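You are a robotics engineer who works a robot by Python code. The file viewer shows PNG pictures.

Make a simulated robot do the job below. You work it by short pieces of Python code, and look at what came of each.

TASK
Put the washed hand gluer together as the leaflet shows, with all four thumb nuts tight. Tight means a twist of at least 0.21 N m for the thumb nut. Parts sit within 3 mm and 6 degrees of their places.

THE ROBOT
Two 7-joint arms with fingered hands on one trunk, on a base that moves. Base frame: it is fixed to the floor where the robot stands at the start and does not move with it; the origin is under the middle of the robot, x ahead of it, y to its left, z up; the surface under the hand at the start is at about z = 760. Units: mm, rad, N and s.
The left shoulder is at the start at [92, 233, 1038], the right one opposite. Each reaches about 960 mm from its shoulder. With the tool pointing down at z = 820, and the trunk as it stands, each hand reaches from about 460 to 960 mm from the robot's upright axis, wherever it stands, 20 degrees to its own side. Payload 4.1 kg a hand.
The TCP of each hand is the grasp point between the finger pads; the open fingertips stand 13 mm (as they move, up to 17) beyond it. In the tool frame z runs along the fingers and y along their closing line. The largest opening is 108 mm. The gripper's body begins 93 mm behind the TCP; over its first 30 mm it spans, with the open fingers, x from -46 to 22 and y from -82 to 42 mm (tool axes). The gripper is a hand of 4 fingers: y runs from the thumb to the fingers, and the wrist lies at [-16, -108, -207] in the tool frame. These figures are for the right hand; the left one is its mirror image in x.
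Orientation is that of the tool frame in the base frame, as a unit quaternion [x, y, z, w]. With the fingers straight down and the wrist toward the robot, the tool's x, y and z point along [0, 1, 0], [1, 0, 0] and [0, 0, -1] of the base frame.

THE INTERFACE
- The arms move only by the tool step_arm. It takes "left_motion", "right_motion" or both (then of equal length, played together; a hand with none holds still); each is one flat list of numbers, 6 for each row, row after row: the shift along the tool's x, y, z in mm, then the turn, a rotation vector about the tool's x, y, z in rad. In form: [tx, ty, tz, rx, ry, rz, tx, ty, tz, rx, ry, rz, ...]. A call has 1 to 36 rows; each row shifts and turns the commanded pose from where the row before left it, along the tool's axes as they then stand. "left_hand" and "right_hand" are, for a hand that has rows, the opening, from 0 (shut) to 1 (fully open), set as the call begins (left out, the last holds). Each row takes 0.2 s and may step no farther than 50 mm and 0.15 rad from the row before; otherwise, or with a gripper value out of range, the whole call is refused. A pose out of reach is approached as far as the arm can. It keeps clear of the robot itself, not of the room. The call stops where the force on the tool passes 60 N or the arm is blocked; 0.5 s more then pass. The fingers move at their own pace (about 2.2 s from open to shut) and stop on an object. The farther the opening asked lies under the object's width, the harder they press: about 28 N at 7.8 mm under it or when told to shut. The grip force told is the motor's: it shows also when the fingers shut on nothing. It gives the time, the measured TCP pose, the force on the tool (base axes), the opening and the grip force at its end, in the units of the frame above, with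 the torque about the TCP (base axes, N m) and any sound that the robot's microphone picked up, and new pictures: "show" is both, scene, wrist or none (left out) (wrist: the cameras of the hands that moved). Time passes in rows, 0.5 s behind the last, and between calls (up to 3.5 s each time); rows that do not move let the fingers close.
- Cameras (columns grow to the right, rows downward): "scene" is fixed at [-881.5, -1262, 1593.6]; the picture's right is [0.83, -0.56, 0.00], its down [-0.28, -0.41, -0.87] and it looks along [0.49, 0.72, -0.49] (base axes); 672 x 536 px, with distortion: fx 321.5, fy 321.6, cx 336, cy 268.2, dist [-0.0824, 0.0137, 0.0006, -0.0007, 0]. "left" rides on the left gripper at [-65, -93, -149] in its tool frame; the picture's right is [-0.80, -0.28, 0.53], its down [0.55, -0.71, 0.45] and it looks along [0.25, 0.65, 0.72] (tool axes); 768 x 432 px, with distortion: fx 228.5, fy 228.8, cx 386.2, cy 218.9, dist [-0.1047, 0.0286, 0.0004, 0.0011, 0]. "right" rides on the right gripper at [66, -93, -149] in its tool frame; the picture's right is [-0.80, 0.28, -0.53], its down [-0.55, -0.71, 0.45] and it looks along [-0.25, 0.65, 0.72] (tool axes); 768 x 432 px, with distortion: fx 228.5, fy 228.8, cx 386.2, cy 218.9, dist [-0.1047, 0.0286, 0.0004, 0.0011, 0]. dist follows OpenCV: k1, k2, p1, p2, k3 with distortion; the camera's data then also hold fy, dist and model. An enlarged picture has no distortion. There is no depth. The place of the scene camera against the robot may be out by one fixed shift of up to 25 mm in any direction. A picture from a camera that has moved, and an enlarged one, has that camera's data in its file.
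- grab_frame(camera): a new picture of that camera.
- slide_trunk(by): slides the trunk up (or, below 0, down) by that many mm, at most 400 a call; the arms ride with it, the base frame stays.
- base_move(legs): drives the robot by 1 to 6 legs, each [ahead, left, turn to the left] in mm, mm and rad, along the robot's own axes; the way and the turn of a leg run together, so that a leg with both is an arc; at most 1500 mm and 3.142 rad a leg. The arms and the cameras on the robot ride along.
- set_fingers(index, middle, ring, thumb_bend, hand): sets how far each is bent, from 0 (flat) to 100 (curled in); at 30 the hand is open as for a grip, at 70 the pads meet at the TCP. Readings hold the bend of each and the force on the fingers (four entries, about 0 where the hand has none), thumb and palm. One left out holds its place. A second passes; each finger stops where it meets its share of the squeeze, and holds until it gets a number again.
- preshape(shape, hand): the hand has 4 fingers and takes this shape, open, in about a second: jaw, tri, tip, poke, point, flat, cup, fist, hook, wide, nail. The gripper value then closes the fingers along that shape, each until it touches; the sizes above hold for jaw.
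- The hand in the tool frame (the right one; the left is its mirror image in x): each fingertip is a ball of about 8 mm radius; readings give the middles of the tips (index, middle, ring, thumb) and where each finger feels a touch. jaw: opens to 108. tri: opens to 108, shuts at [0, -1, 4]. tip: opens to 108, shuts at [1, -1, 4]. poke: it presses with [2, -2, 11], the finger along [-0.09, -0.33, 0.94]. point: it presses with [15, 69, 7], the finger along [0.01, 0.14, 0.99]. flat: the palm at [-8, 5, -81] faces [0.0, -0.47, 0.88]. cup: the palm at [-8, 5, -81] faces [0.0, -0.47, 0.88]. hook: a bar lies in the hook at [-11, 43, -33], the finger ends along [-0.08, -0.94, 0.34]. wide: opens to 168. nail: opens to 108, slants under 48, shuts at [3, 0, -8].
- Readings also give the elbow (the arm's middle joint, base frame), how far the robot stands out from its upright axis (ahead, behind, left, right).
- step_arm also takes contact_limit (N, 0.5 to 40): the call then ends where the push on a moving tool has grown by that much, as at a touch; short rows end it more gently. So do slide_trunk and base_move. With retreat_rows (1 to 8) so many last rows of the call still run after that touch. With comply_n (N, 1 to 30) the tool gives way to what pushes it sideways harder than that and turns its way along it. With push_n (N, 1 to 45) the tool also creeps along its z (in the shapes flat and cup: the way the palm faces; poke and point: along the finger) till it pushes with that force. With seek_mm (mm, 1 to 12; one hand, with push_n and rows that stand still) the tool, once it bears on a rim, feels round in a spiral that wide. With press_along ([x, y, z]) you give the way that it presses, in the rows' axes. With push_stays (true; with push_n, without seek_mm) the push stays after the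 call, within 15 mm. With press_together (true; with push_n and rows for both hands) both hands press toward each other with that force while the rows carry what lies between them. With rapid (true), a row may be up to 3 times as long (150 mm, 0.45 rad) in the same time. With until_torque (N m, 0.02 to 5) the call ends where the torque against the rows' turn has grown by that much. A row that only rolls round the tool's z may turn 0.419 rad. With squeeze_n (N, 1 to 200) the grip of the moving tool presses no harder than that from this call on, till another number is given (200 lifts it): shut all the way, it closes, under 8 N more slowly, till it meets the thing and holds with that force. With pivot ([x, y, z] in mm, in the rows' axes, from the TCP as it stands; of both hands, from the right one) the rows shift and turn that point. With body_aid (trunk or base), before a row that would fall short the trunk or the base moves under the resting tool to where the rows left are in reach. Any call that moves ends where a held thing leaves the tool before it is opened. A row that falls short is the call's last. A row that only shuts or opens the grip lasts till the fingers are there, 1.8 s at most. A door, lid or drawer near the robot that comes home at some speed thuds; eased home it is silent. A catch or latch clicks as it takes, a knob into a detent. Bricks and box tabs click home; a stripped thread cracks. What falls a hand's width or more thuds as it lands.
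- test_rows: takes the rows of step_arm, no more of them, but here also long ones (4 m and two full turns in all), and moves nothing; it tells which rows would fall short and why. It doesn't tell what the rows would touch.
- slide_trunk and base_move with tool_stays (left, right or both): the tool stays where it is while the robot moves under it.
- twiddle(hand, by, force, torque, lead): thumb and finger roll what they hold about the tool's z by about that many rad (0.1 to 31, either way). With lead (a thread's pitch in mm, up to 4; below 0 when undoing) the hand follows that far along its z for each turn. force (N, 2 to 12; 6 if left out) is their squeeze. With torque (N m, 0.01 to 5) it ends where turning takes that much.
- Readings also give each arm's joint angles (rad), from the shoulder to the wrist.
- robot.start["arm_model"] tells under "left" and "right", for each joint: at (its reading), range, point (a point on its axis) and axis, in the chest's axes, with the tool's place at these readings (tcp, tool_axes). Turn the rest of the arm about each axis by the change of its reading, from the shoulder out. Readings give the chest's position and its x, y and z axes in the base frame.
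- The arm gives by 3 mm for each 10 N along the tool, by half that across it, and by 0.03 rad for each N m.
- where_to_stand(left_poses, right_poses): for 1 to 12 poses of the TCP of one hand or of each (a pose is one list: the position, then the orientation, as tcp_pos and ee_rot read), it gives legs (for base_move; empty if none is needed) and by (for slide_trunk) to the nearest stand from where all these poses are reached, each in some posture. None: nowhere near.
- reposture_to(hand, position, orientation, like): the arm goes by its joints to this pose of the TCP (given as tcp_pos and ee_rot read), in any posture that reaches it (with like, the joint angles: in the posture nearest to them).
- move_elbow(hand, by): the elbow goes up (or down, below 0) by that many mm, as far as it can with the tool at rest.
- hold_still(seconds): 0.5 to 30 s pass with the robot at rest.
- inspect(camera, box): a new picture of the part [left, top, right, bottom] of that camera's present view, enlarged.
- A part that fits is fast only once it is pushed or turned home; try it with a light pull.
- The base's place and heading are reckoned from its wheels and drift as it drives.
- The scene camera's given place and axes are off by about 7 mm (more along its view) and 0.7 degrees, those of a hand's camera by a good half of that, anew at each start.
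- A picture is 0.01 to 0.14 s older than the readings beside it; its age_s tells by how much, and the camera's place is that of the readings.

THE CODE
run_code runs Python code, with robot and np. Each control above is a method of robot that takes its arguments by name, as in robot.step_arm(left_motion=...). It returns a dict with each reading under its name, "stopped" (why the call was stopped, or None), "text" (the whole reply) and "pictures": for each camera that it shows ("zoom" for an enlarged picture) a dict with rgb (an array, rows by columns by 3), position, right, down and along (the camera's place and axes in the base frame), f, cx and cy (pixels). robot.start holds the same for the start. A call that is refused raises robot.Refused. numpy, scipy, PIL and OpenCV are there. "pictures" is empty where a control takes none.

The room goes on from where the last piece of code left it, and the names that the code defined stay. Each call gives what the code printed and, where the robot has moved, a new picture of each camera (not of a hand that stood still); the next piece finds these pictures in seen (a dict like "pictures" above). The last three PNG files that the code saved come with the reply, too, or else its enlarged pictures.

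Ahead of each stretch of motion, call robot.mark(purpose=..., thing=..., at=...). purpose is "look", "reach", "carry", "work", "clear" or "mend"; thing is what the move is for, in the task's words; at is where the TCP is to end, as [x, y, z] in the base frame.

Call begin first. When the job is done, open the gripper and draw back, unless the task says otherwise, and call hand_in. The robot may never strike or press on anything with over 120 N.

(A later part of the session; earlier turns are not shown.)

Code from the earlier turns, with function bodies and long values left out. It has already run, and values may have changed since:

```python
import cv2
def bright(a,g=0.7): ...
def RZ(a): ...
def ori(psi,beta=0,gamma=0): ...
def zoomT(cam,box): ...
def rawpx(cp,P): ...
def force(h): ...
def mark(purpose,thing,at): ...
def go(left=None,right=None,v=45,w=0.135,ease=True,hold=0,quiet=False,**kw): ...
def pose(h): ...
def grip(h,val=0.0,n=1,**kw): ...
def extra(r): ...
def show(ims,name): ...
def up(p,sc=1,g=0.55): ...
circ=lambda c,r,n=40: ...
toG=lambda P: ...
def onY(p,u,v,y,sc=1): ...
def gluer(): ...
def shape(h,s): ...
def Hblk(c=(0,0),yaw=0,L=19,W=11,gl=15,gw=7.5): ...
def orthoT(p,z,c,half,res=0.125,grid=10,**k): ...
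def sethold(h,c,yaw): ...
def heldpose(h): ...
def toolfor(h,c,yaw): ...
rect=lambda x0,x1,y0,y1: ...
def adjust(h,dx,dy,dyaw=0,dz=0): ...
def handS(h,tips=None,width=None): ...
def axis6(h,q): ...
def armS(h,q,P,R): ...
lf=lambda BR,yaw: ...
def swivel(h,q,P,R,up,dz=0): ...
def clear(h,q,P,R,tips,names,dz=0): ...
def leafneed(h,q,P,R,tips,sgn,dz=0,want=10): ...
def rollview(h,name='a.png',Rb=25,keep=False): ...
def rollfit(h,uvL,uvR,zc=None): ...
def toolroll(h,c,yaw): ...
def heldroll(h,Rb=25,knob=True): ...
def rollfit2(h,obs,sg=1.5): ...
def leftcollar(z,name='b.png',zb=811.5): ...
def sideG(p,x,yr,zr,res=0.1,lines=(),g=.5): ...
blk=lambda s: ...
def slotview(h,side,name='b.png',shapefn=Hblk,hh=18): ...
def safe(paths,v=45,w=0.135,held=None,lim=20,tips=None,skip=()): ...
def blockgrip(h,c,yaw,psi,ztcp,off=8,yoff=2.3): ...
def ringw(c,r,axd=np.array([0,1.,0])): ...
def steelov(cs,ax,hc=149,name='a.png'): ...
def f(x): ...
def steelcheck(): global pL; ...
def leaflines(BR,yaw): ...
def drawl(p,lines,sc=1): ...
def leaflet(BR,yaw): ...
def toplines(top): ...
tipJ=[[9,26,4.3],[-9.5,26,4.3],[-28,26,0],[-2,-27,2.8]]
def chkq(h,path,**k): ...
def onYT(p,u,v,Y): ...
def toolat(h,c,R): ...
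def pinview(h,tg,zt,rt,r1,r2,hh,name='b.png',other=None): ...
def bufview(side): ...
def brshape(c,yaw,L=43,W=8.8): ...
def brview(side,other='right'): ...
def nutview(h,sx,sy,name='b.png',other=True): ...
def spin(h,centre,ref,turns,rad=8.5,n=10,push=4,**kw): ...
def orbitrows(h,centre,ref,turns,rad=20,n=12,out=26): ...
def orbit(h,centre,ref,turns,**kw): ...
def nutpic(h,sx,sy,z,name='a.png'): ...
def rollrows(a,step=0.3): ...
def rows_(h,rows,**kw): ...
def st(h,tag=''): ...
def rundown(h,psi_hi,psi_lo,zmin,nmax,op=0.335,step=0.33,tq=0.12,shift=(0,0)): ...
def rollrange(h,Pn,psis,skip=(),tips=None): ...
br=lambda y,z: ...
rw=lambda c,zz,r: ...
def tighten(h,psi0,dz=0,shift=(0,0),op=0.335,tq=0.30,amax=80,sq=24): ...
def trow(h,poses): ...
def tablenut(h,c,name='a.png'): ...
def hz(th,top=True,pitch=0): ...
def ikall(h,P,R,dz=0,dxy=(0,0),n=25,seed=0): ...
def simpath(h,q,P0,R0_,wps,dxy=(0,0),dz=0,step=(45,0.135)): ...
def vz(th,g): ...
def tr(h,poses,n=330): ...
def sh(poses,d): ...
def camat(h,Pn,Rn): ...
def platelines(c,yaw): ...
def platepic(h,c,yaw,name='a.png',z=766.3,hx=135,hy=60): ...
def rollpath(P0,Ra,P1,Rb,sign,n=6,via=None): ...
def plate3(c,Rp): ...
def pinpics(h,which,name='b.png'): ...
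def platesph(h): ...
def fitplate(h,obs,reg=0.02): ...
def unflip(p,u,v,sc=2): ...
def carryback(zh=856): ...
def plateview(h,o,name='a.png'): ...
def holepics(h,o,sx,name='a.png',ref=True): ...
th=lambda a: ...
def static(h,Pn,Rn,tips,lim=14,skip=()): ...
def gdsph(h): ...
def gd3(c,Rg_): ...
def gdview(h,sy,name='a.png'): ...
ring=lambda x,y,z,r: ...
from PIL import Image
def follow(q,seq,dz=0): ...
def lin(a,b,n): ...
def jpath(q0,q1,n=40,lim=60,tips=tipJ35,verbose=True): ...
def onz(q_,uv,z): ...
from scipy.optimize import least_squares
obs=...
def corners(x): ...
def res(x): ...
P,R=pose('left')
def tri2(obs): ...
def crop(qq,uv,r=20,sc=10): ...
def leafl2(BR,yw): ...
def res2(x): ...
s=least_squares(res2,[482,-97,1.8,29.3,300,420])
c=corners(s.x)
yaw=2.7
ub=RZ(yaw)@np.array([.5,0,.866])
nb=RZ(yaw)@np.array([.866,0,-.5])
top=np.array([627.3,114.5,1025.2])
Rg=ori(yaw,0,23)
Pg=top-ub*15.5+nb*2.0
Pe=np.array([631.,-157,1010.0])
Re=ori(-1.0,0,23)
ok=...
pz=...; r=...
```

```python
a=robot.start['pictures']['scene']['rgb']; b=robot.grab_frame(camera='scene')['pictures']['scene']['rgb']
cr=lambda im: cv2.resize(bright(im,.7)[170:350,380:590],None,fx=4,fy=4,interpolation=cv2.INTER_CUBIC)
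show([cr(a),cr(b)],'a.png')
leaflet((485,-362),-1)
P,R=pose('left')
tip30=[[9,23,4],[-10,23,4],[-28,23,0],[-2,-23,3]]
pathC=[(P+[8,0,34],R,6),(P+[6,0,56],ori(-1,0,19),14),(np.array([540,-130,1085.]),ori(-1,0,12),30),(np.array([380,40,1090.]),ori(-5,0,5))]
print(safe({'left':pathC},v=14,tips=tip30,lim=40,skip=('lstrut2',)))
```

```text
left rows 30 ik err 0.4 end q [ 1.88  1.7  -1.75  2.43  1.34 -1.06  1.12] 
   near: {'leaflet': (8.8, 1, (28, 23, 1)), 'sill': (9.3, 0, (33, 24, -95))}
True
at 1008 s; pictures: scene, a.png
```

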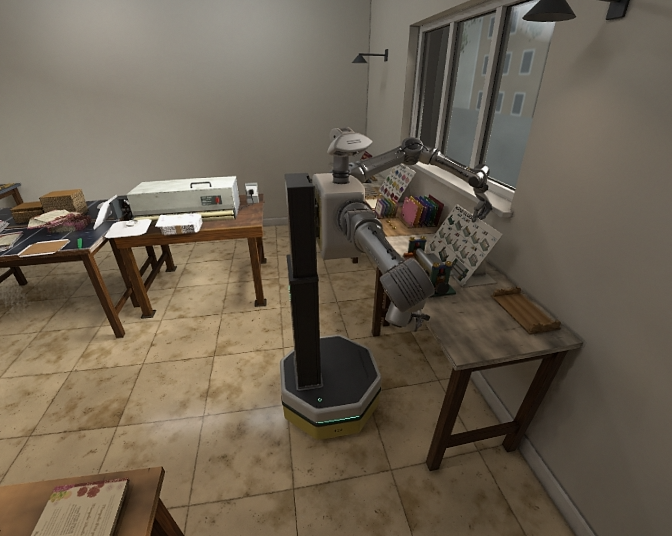

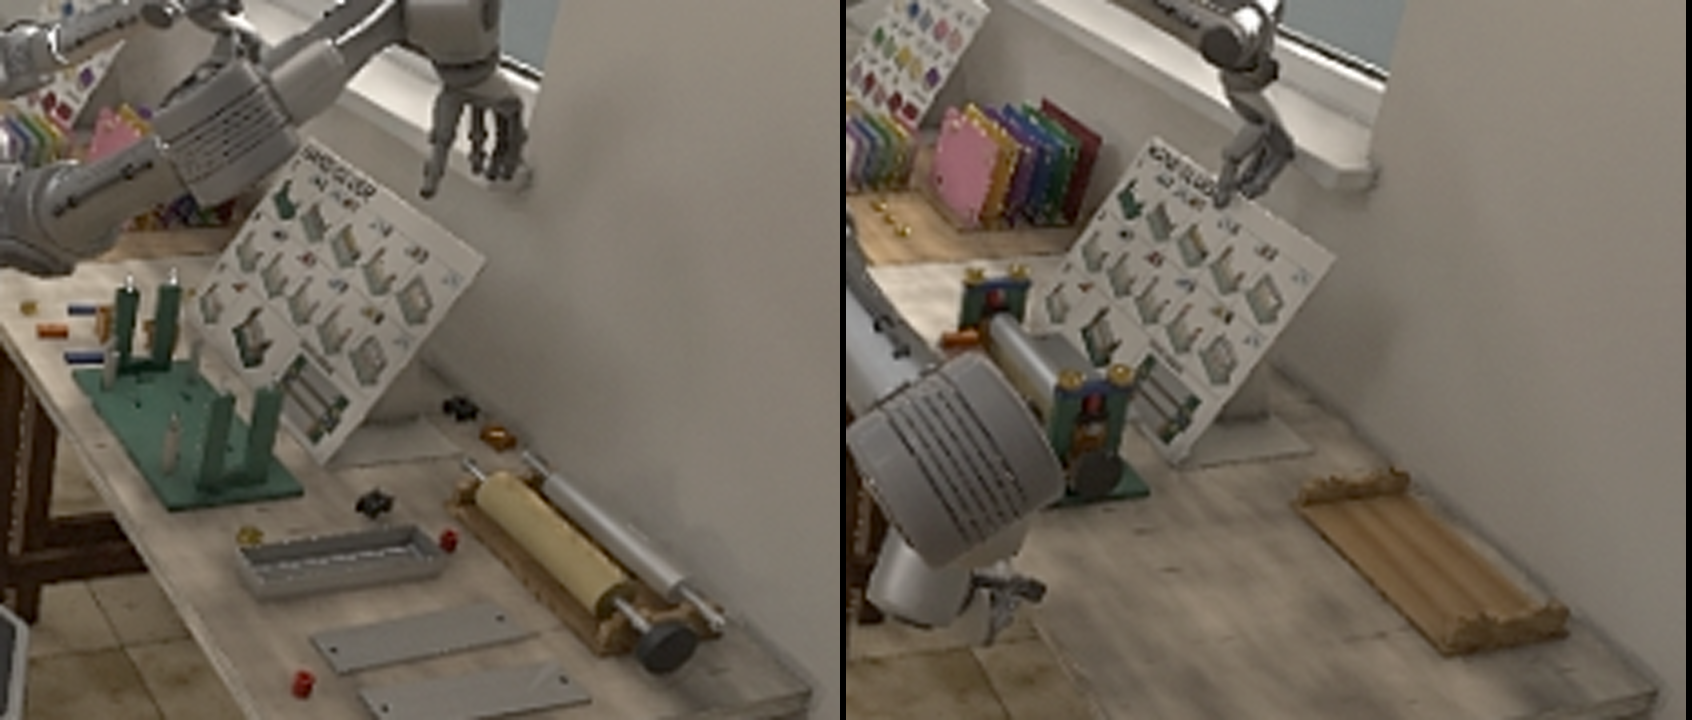

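```python
Pend=np.array([410,40,1095.])
mark('clear','leaflet stand',Pend)
grip('left',0.27,1,squeeze_n=200)
P,R=pose('left')
r=go(left=[(P+[7,0,34],R,6),(P+[4,0,56],ori(-1,0,19),14),(P+[-30,3,66],ori(-1,0,16))],v=14,quiet=True)
print(r['stopped'],force('left'))
if not r['stopped']:
    Pr,Rr=pose('right')
    pth={'left':[(Pend,ori(-5,0,5))],'right':[(Pr+[-25,0,0],Rr)]}
    if safe(pth,v=35,tips=tipJ,lim=40):
        r=go(left=pth['left'],right=pth['right'],v=35,hold=2,left_hand=1.0,right_hand=1.0)
```

```text
left P [ 633.03 -157.3  1009.75] ang [-1.01  0.14 22.87] F [ 0.39  0.38 -0.1 ] M [-0.03  0.03  0.01] w 29.1 grip 0.0 ff [0.0, 0.0, 0.0, 0.1, 0.0, 0.0]  
   q [ 1.87  0.62 -1.93  1.18  1.96 -1.06  0.8 ] elbow [ 308.   12. 1324.] chest z 1176.9
   tips [[-8.9, 22.8, 4.4], [10.0, 21.9, 3.0], [27.1, 22.4, 0.0], [1.9, -22.7, 3.2]]
None [-0.25 -0.43 -0.4 ]
left rows 10 ik err 0.2 end q [ 2.14  1.61 -2.05  2.33  1.37 -0.96  1.1 ] 
   near: {'leaflet': (35.8, 0, (10, 26, 6))}
right rows 10 ik err 2.2 end q [-0.41  1.62 -0.61  2.51  2.59  0.25  1.41] 
   near: {'table': (28.8, 0, (9, 26, 6))}
left P [ 412.24   40.42 1095.26] ang [-4.95 -0.05  5.08] F [0.05 0.13 0.4 ] M [-0.02 -0.01  0.02] w 105.7 grip 0.1 ff [0.1, 0.1, 0.0, 0.0, 0.1, 0.1]  
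   q [ 2.22  1.6  -2.15  2.33  1.38 -0.93  1.1 ] elbow [  60.  278. 1375.] chest z 1173.7
right P [ 161.14 -560.46  813.74] ang [-134.99    0.17   90.07] F [ 0.04 -0.63  0.1 ] M [ 0.    0.   -0.05] w 104.1 grip 0.0 ff [0.1, 0.0, 0.1, 0.0, 0.1, 0.1]  
   q [-0.4   1.62 -0.62  2.52  2.62  0.26  1.38] elbow [-102. -902. 1173.] chest z 1173.7
at 1015 s; pictures: scene, right, left
```

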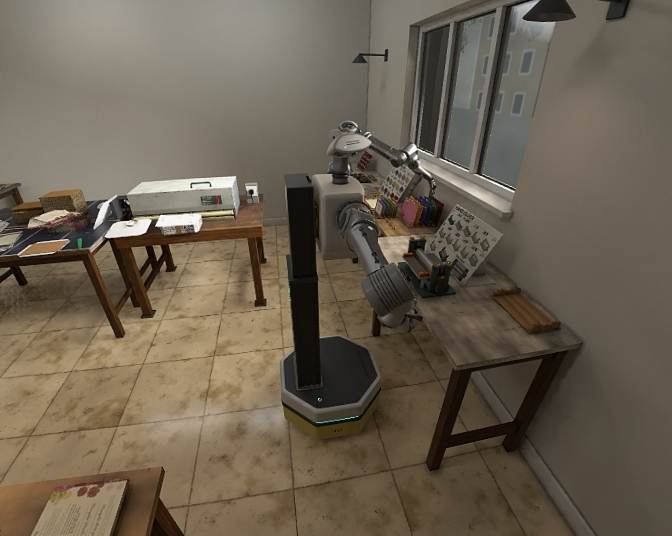

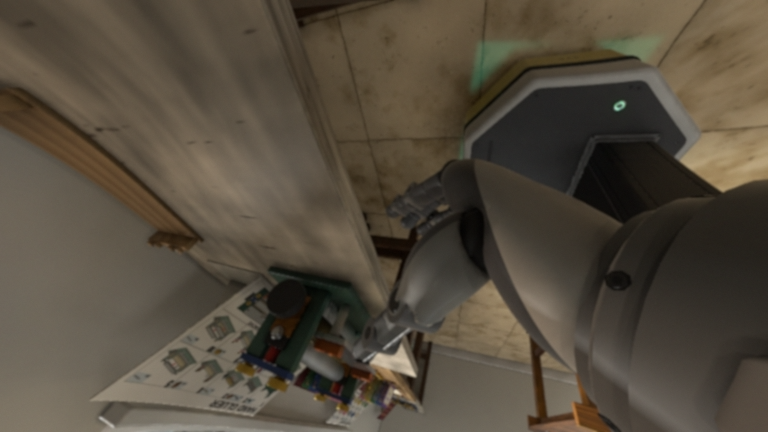

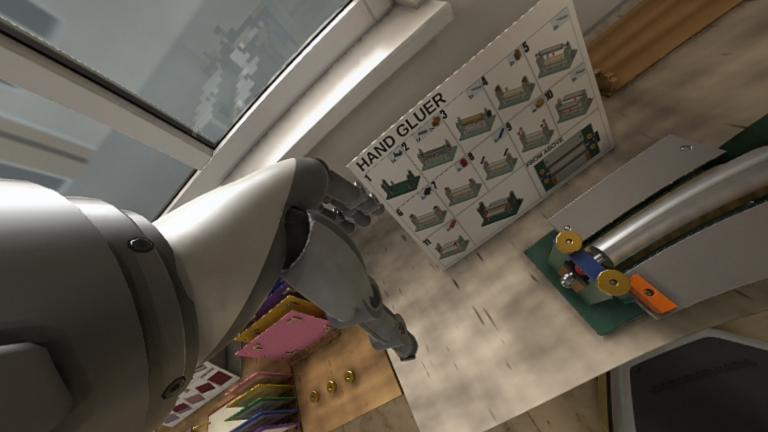

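```python
s1=zoomT('scene',[392,228,468,304]); s2=zoomT('right',[220,255,420,425]); l1=zoomT('left',[500,110,768,345]); l2=zoomT('left',[520,115,615,200]); l3=zoomT('left',[465,180,540,235])
show([up(s1,1.4,.65),up(s2,1.4,.55)],'a.png'); show([up(l1,2,.65)],'b.png'); show([up(l2,1.3,.7),up(l3,1.3,.7)],'c.png')
```

```text
at 1015 s; pictures: b.png
```

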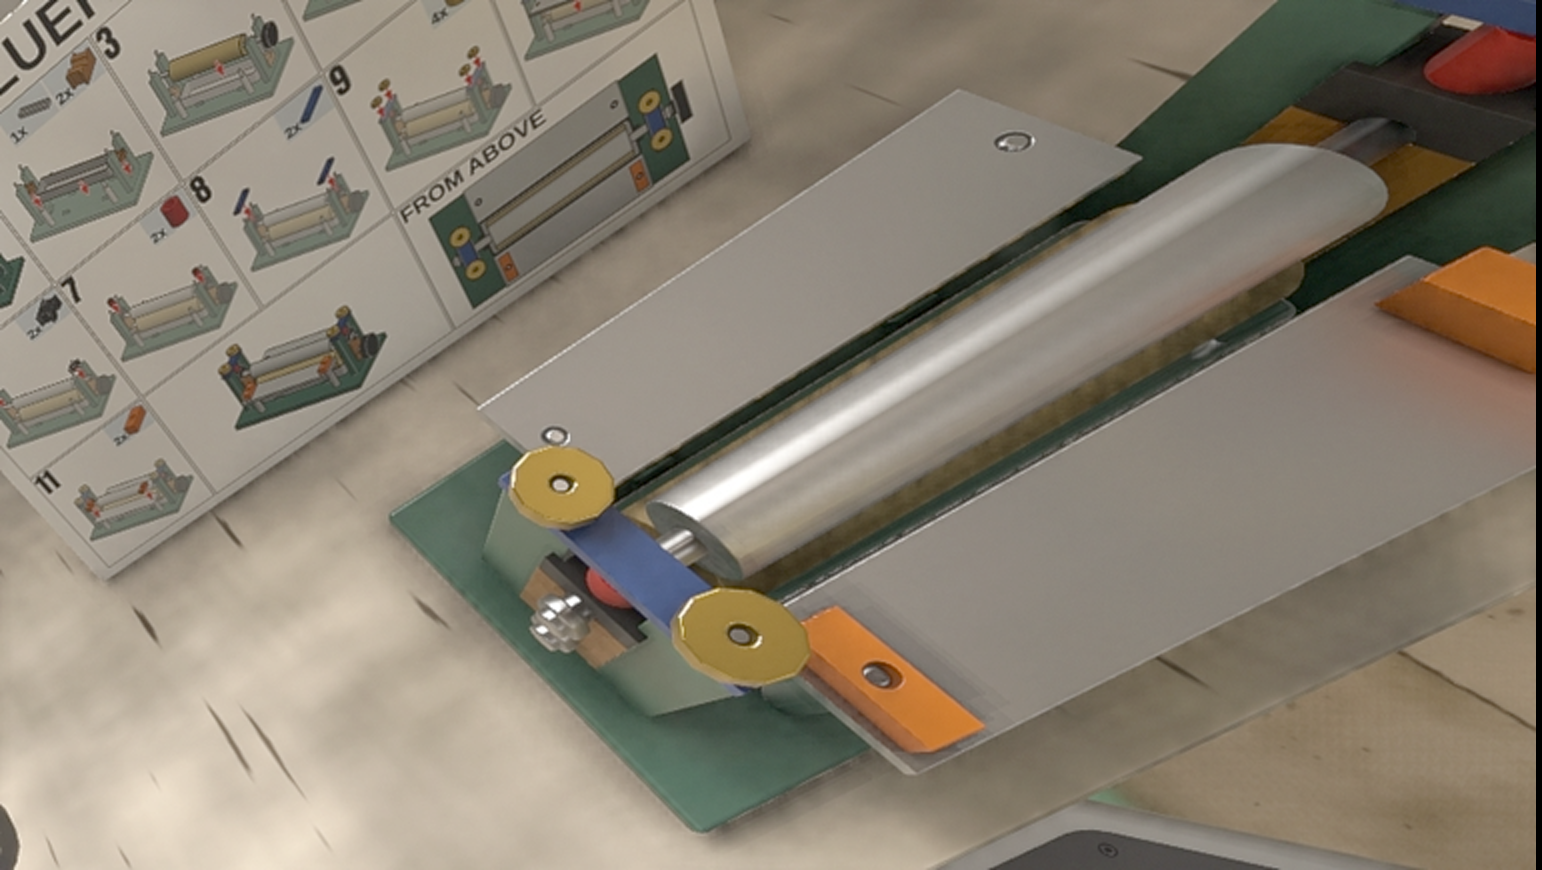

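View /workdir/runs/start0/a.png

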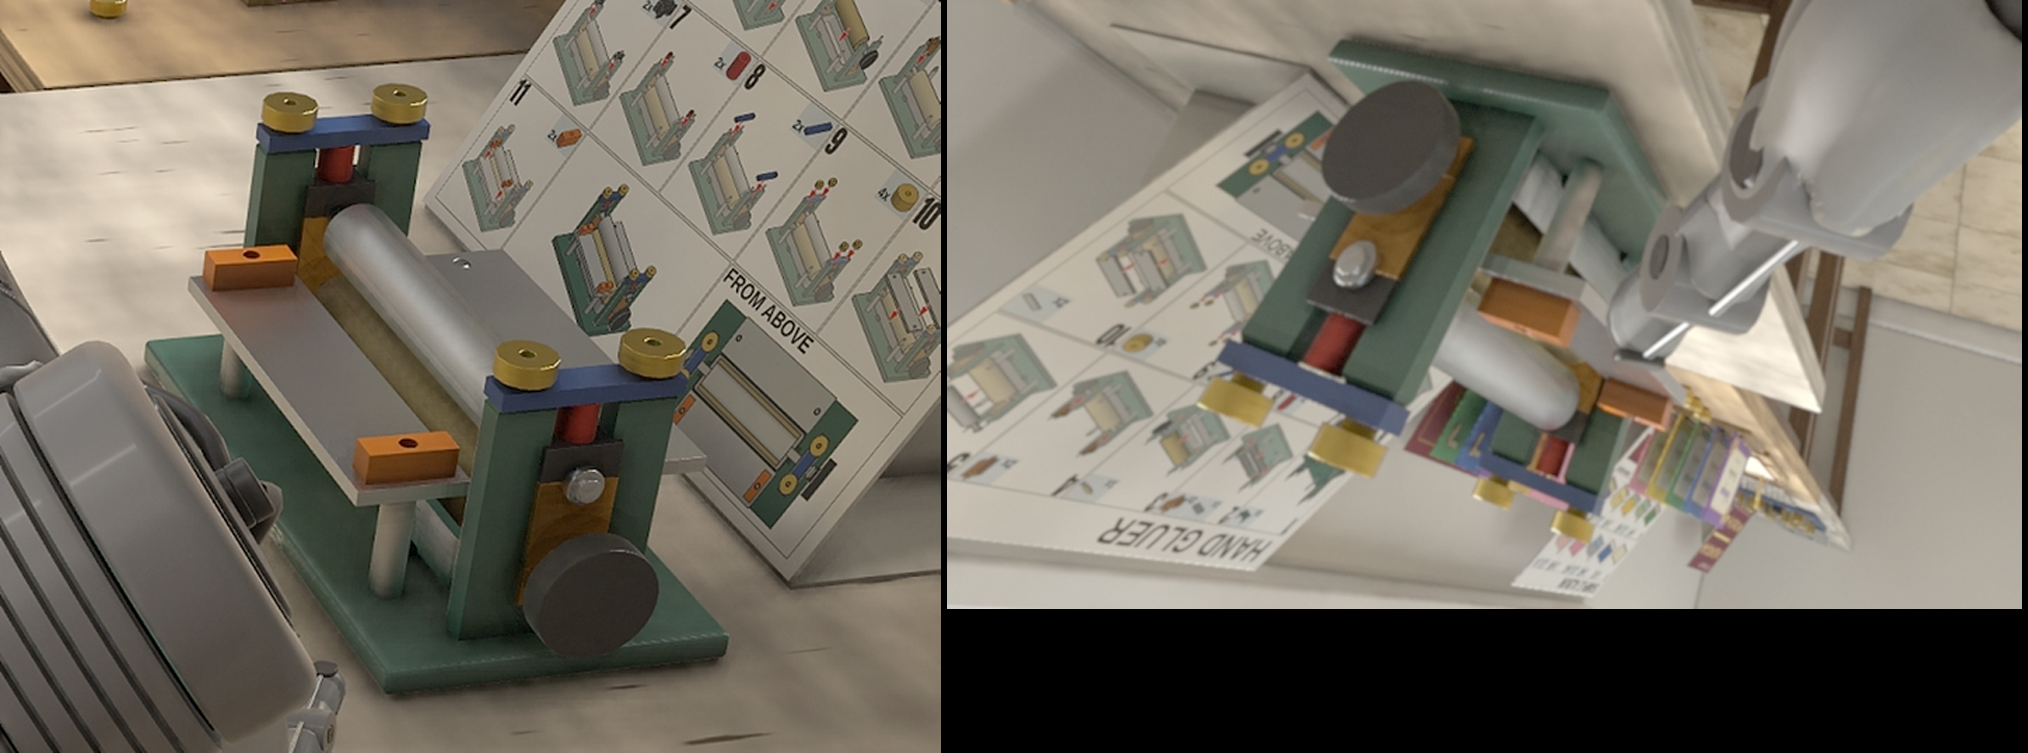

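View /workdir/runs/start0/c.png

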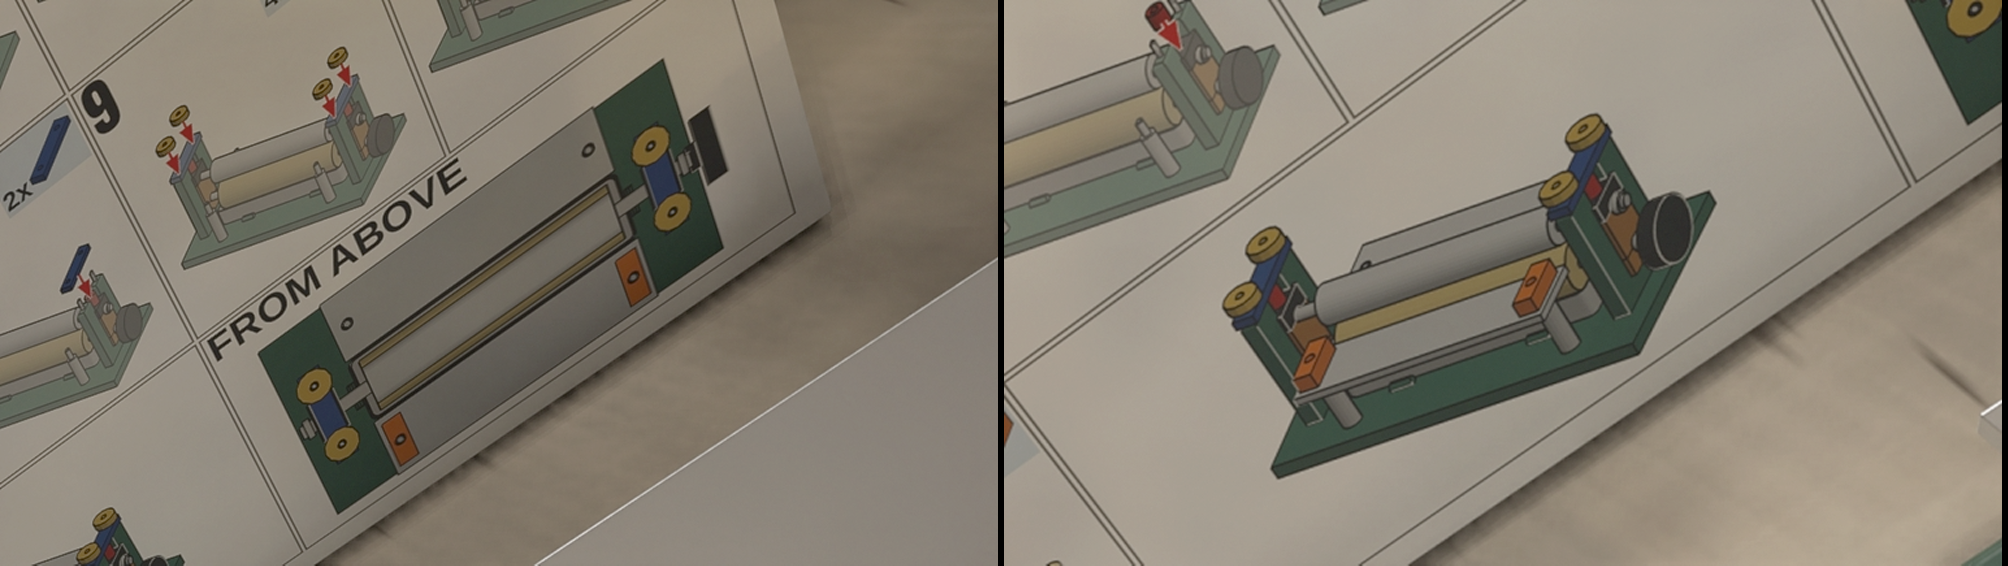

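Request:
hand_in()

```text
Handed in.
```

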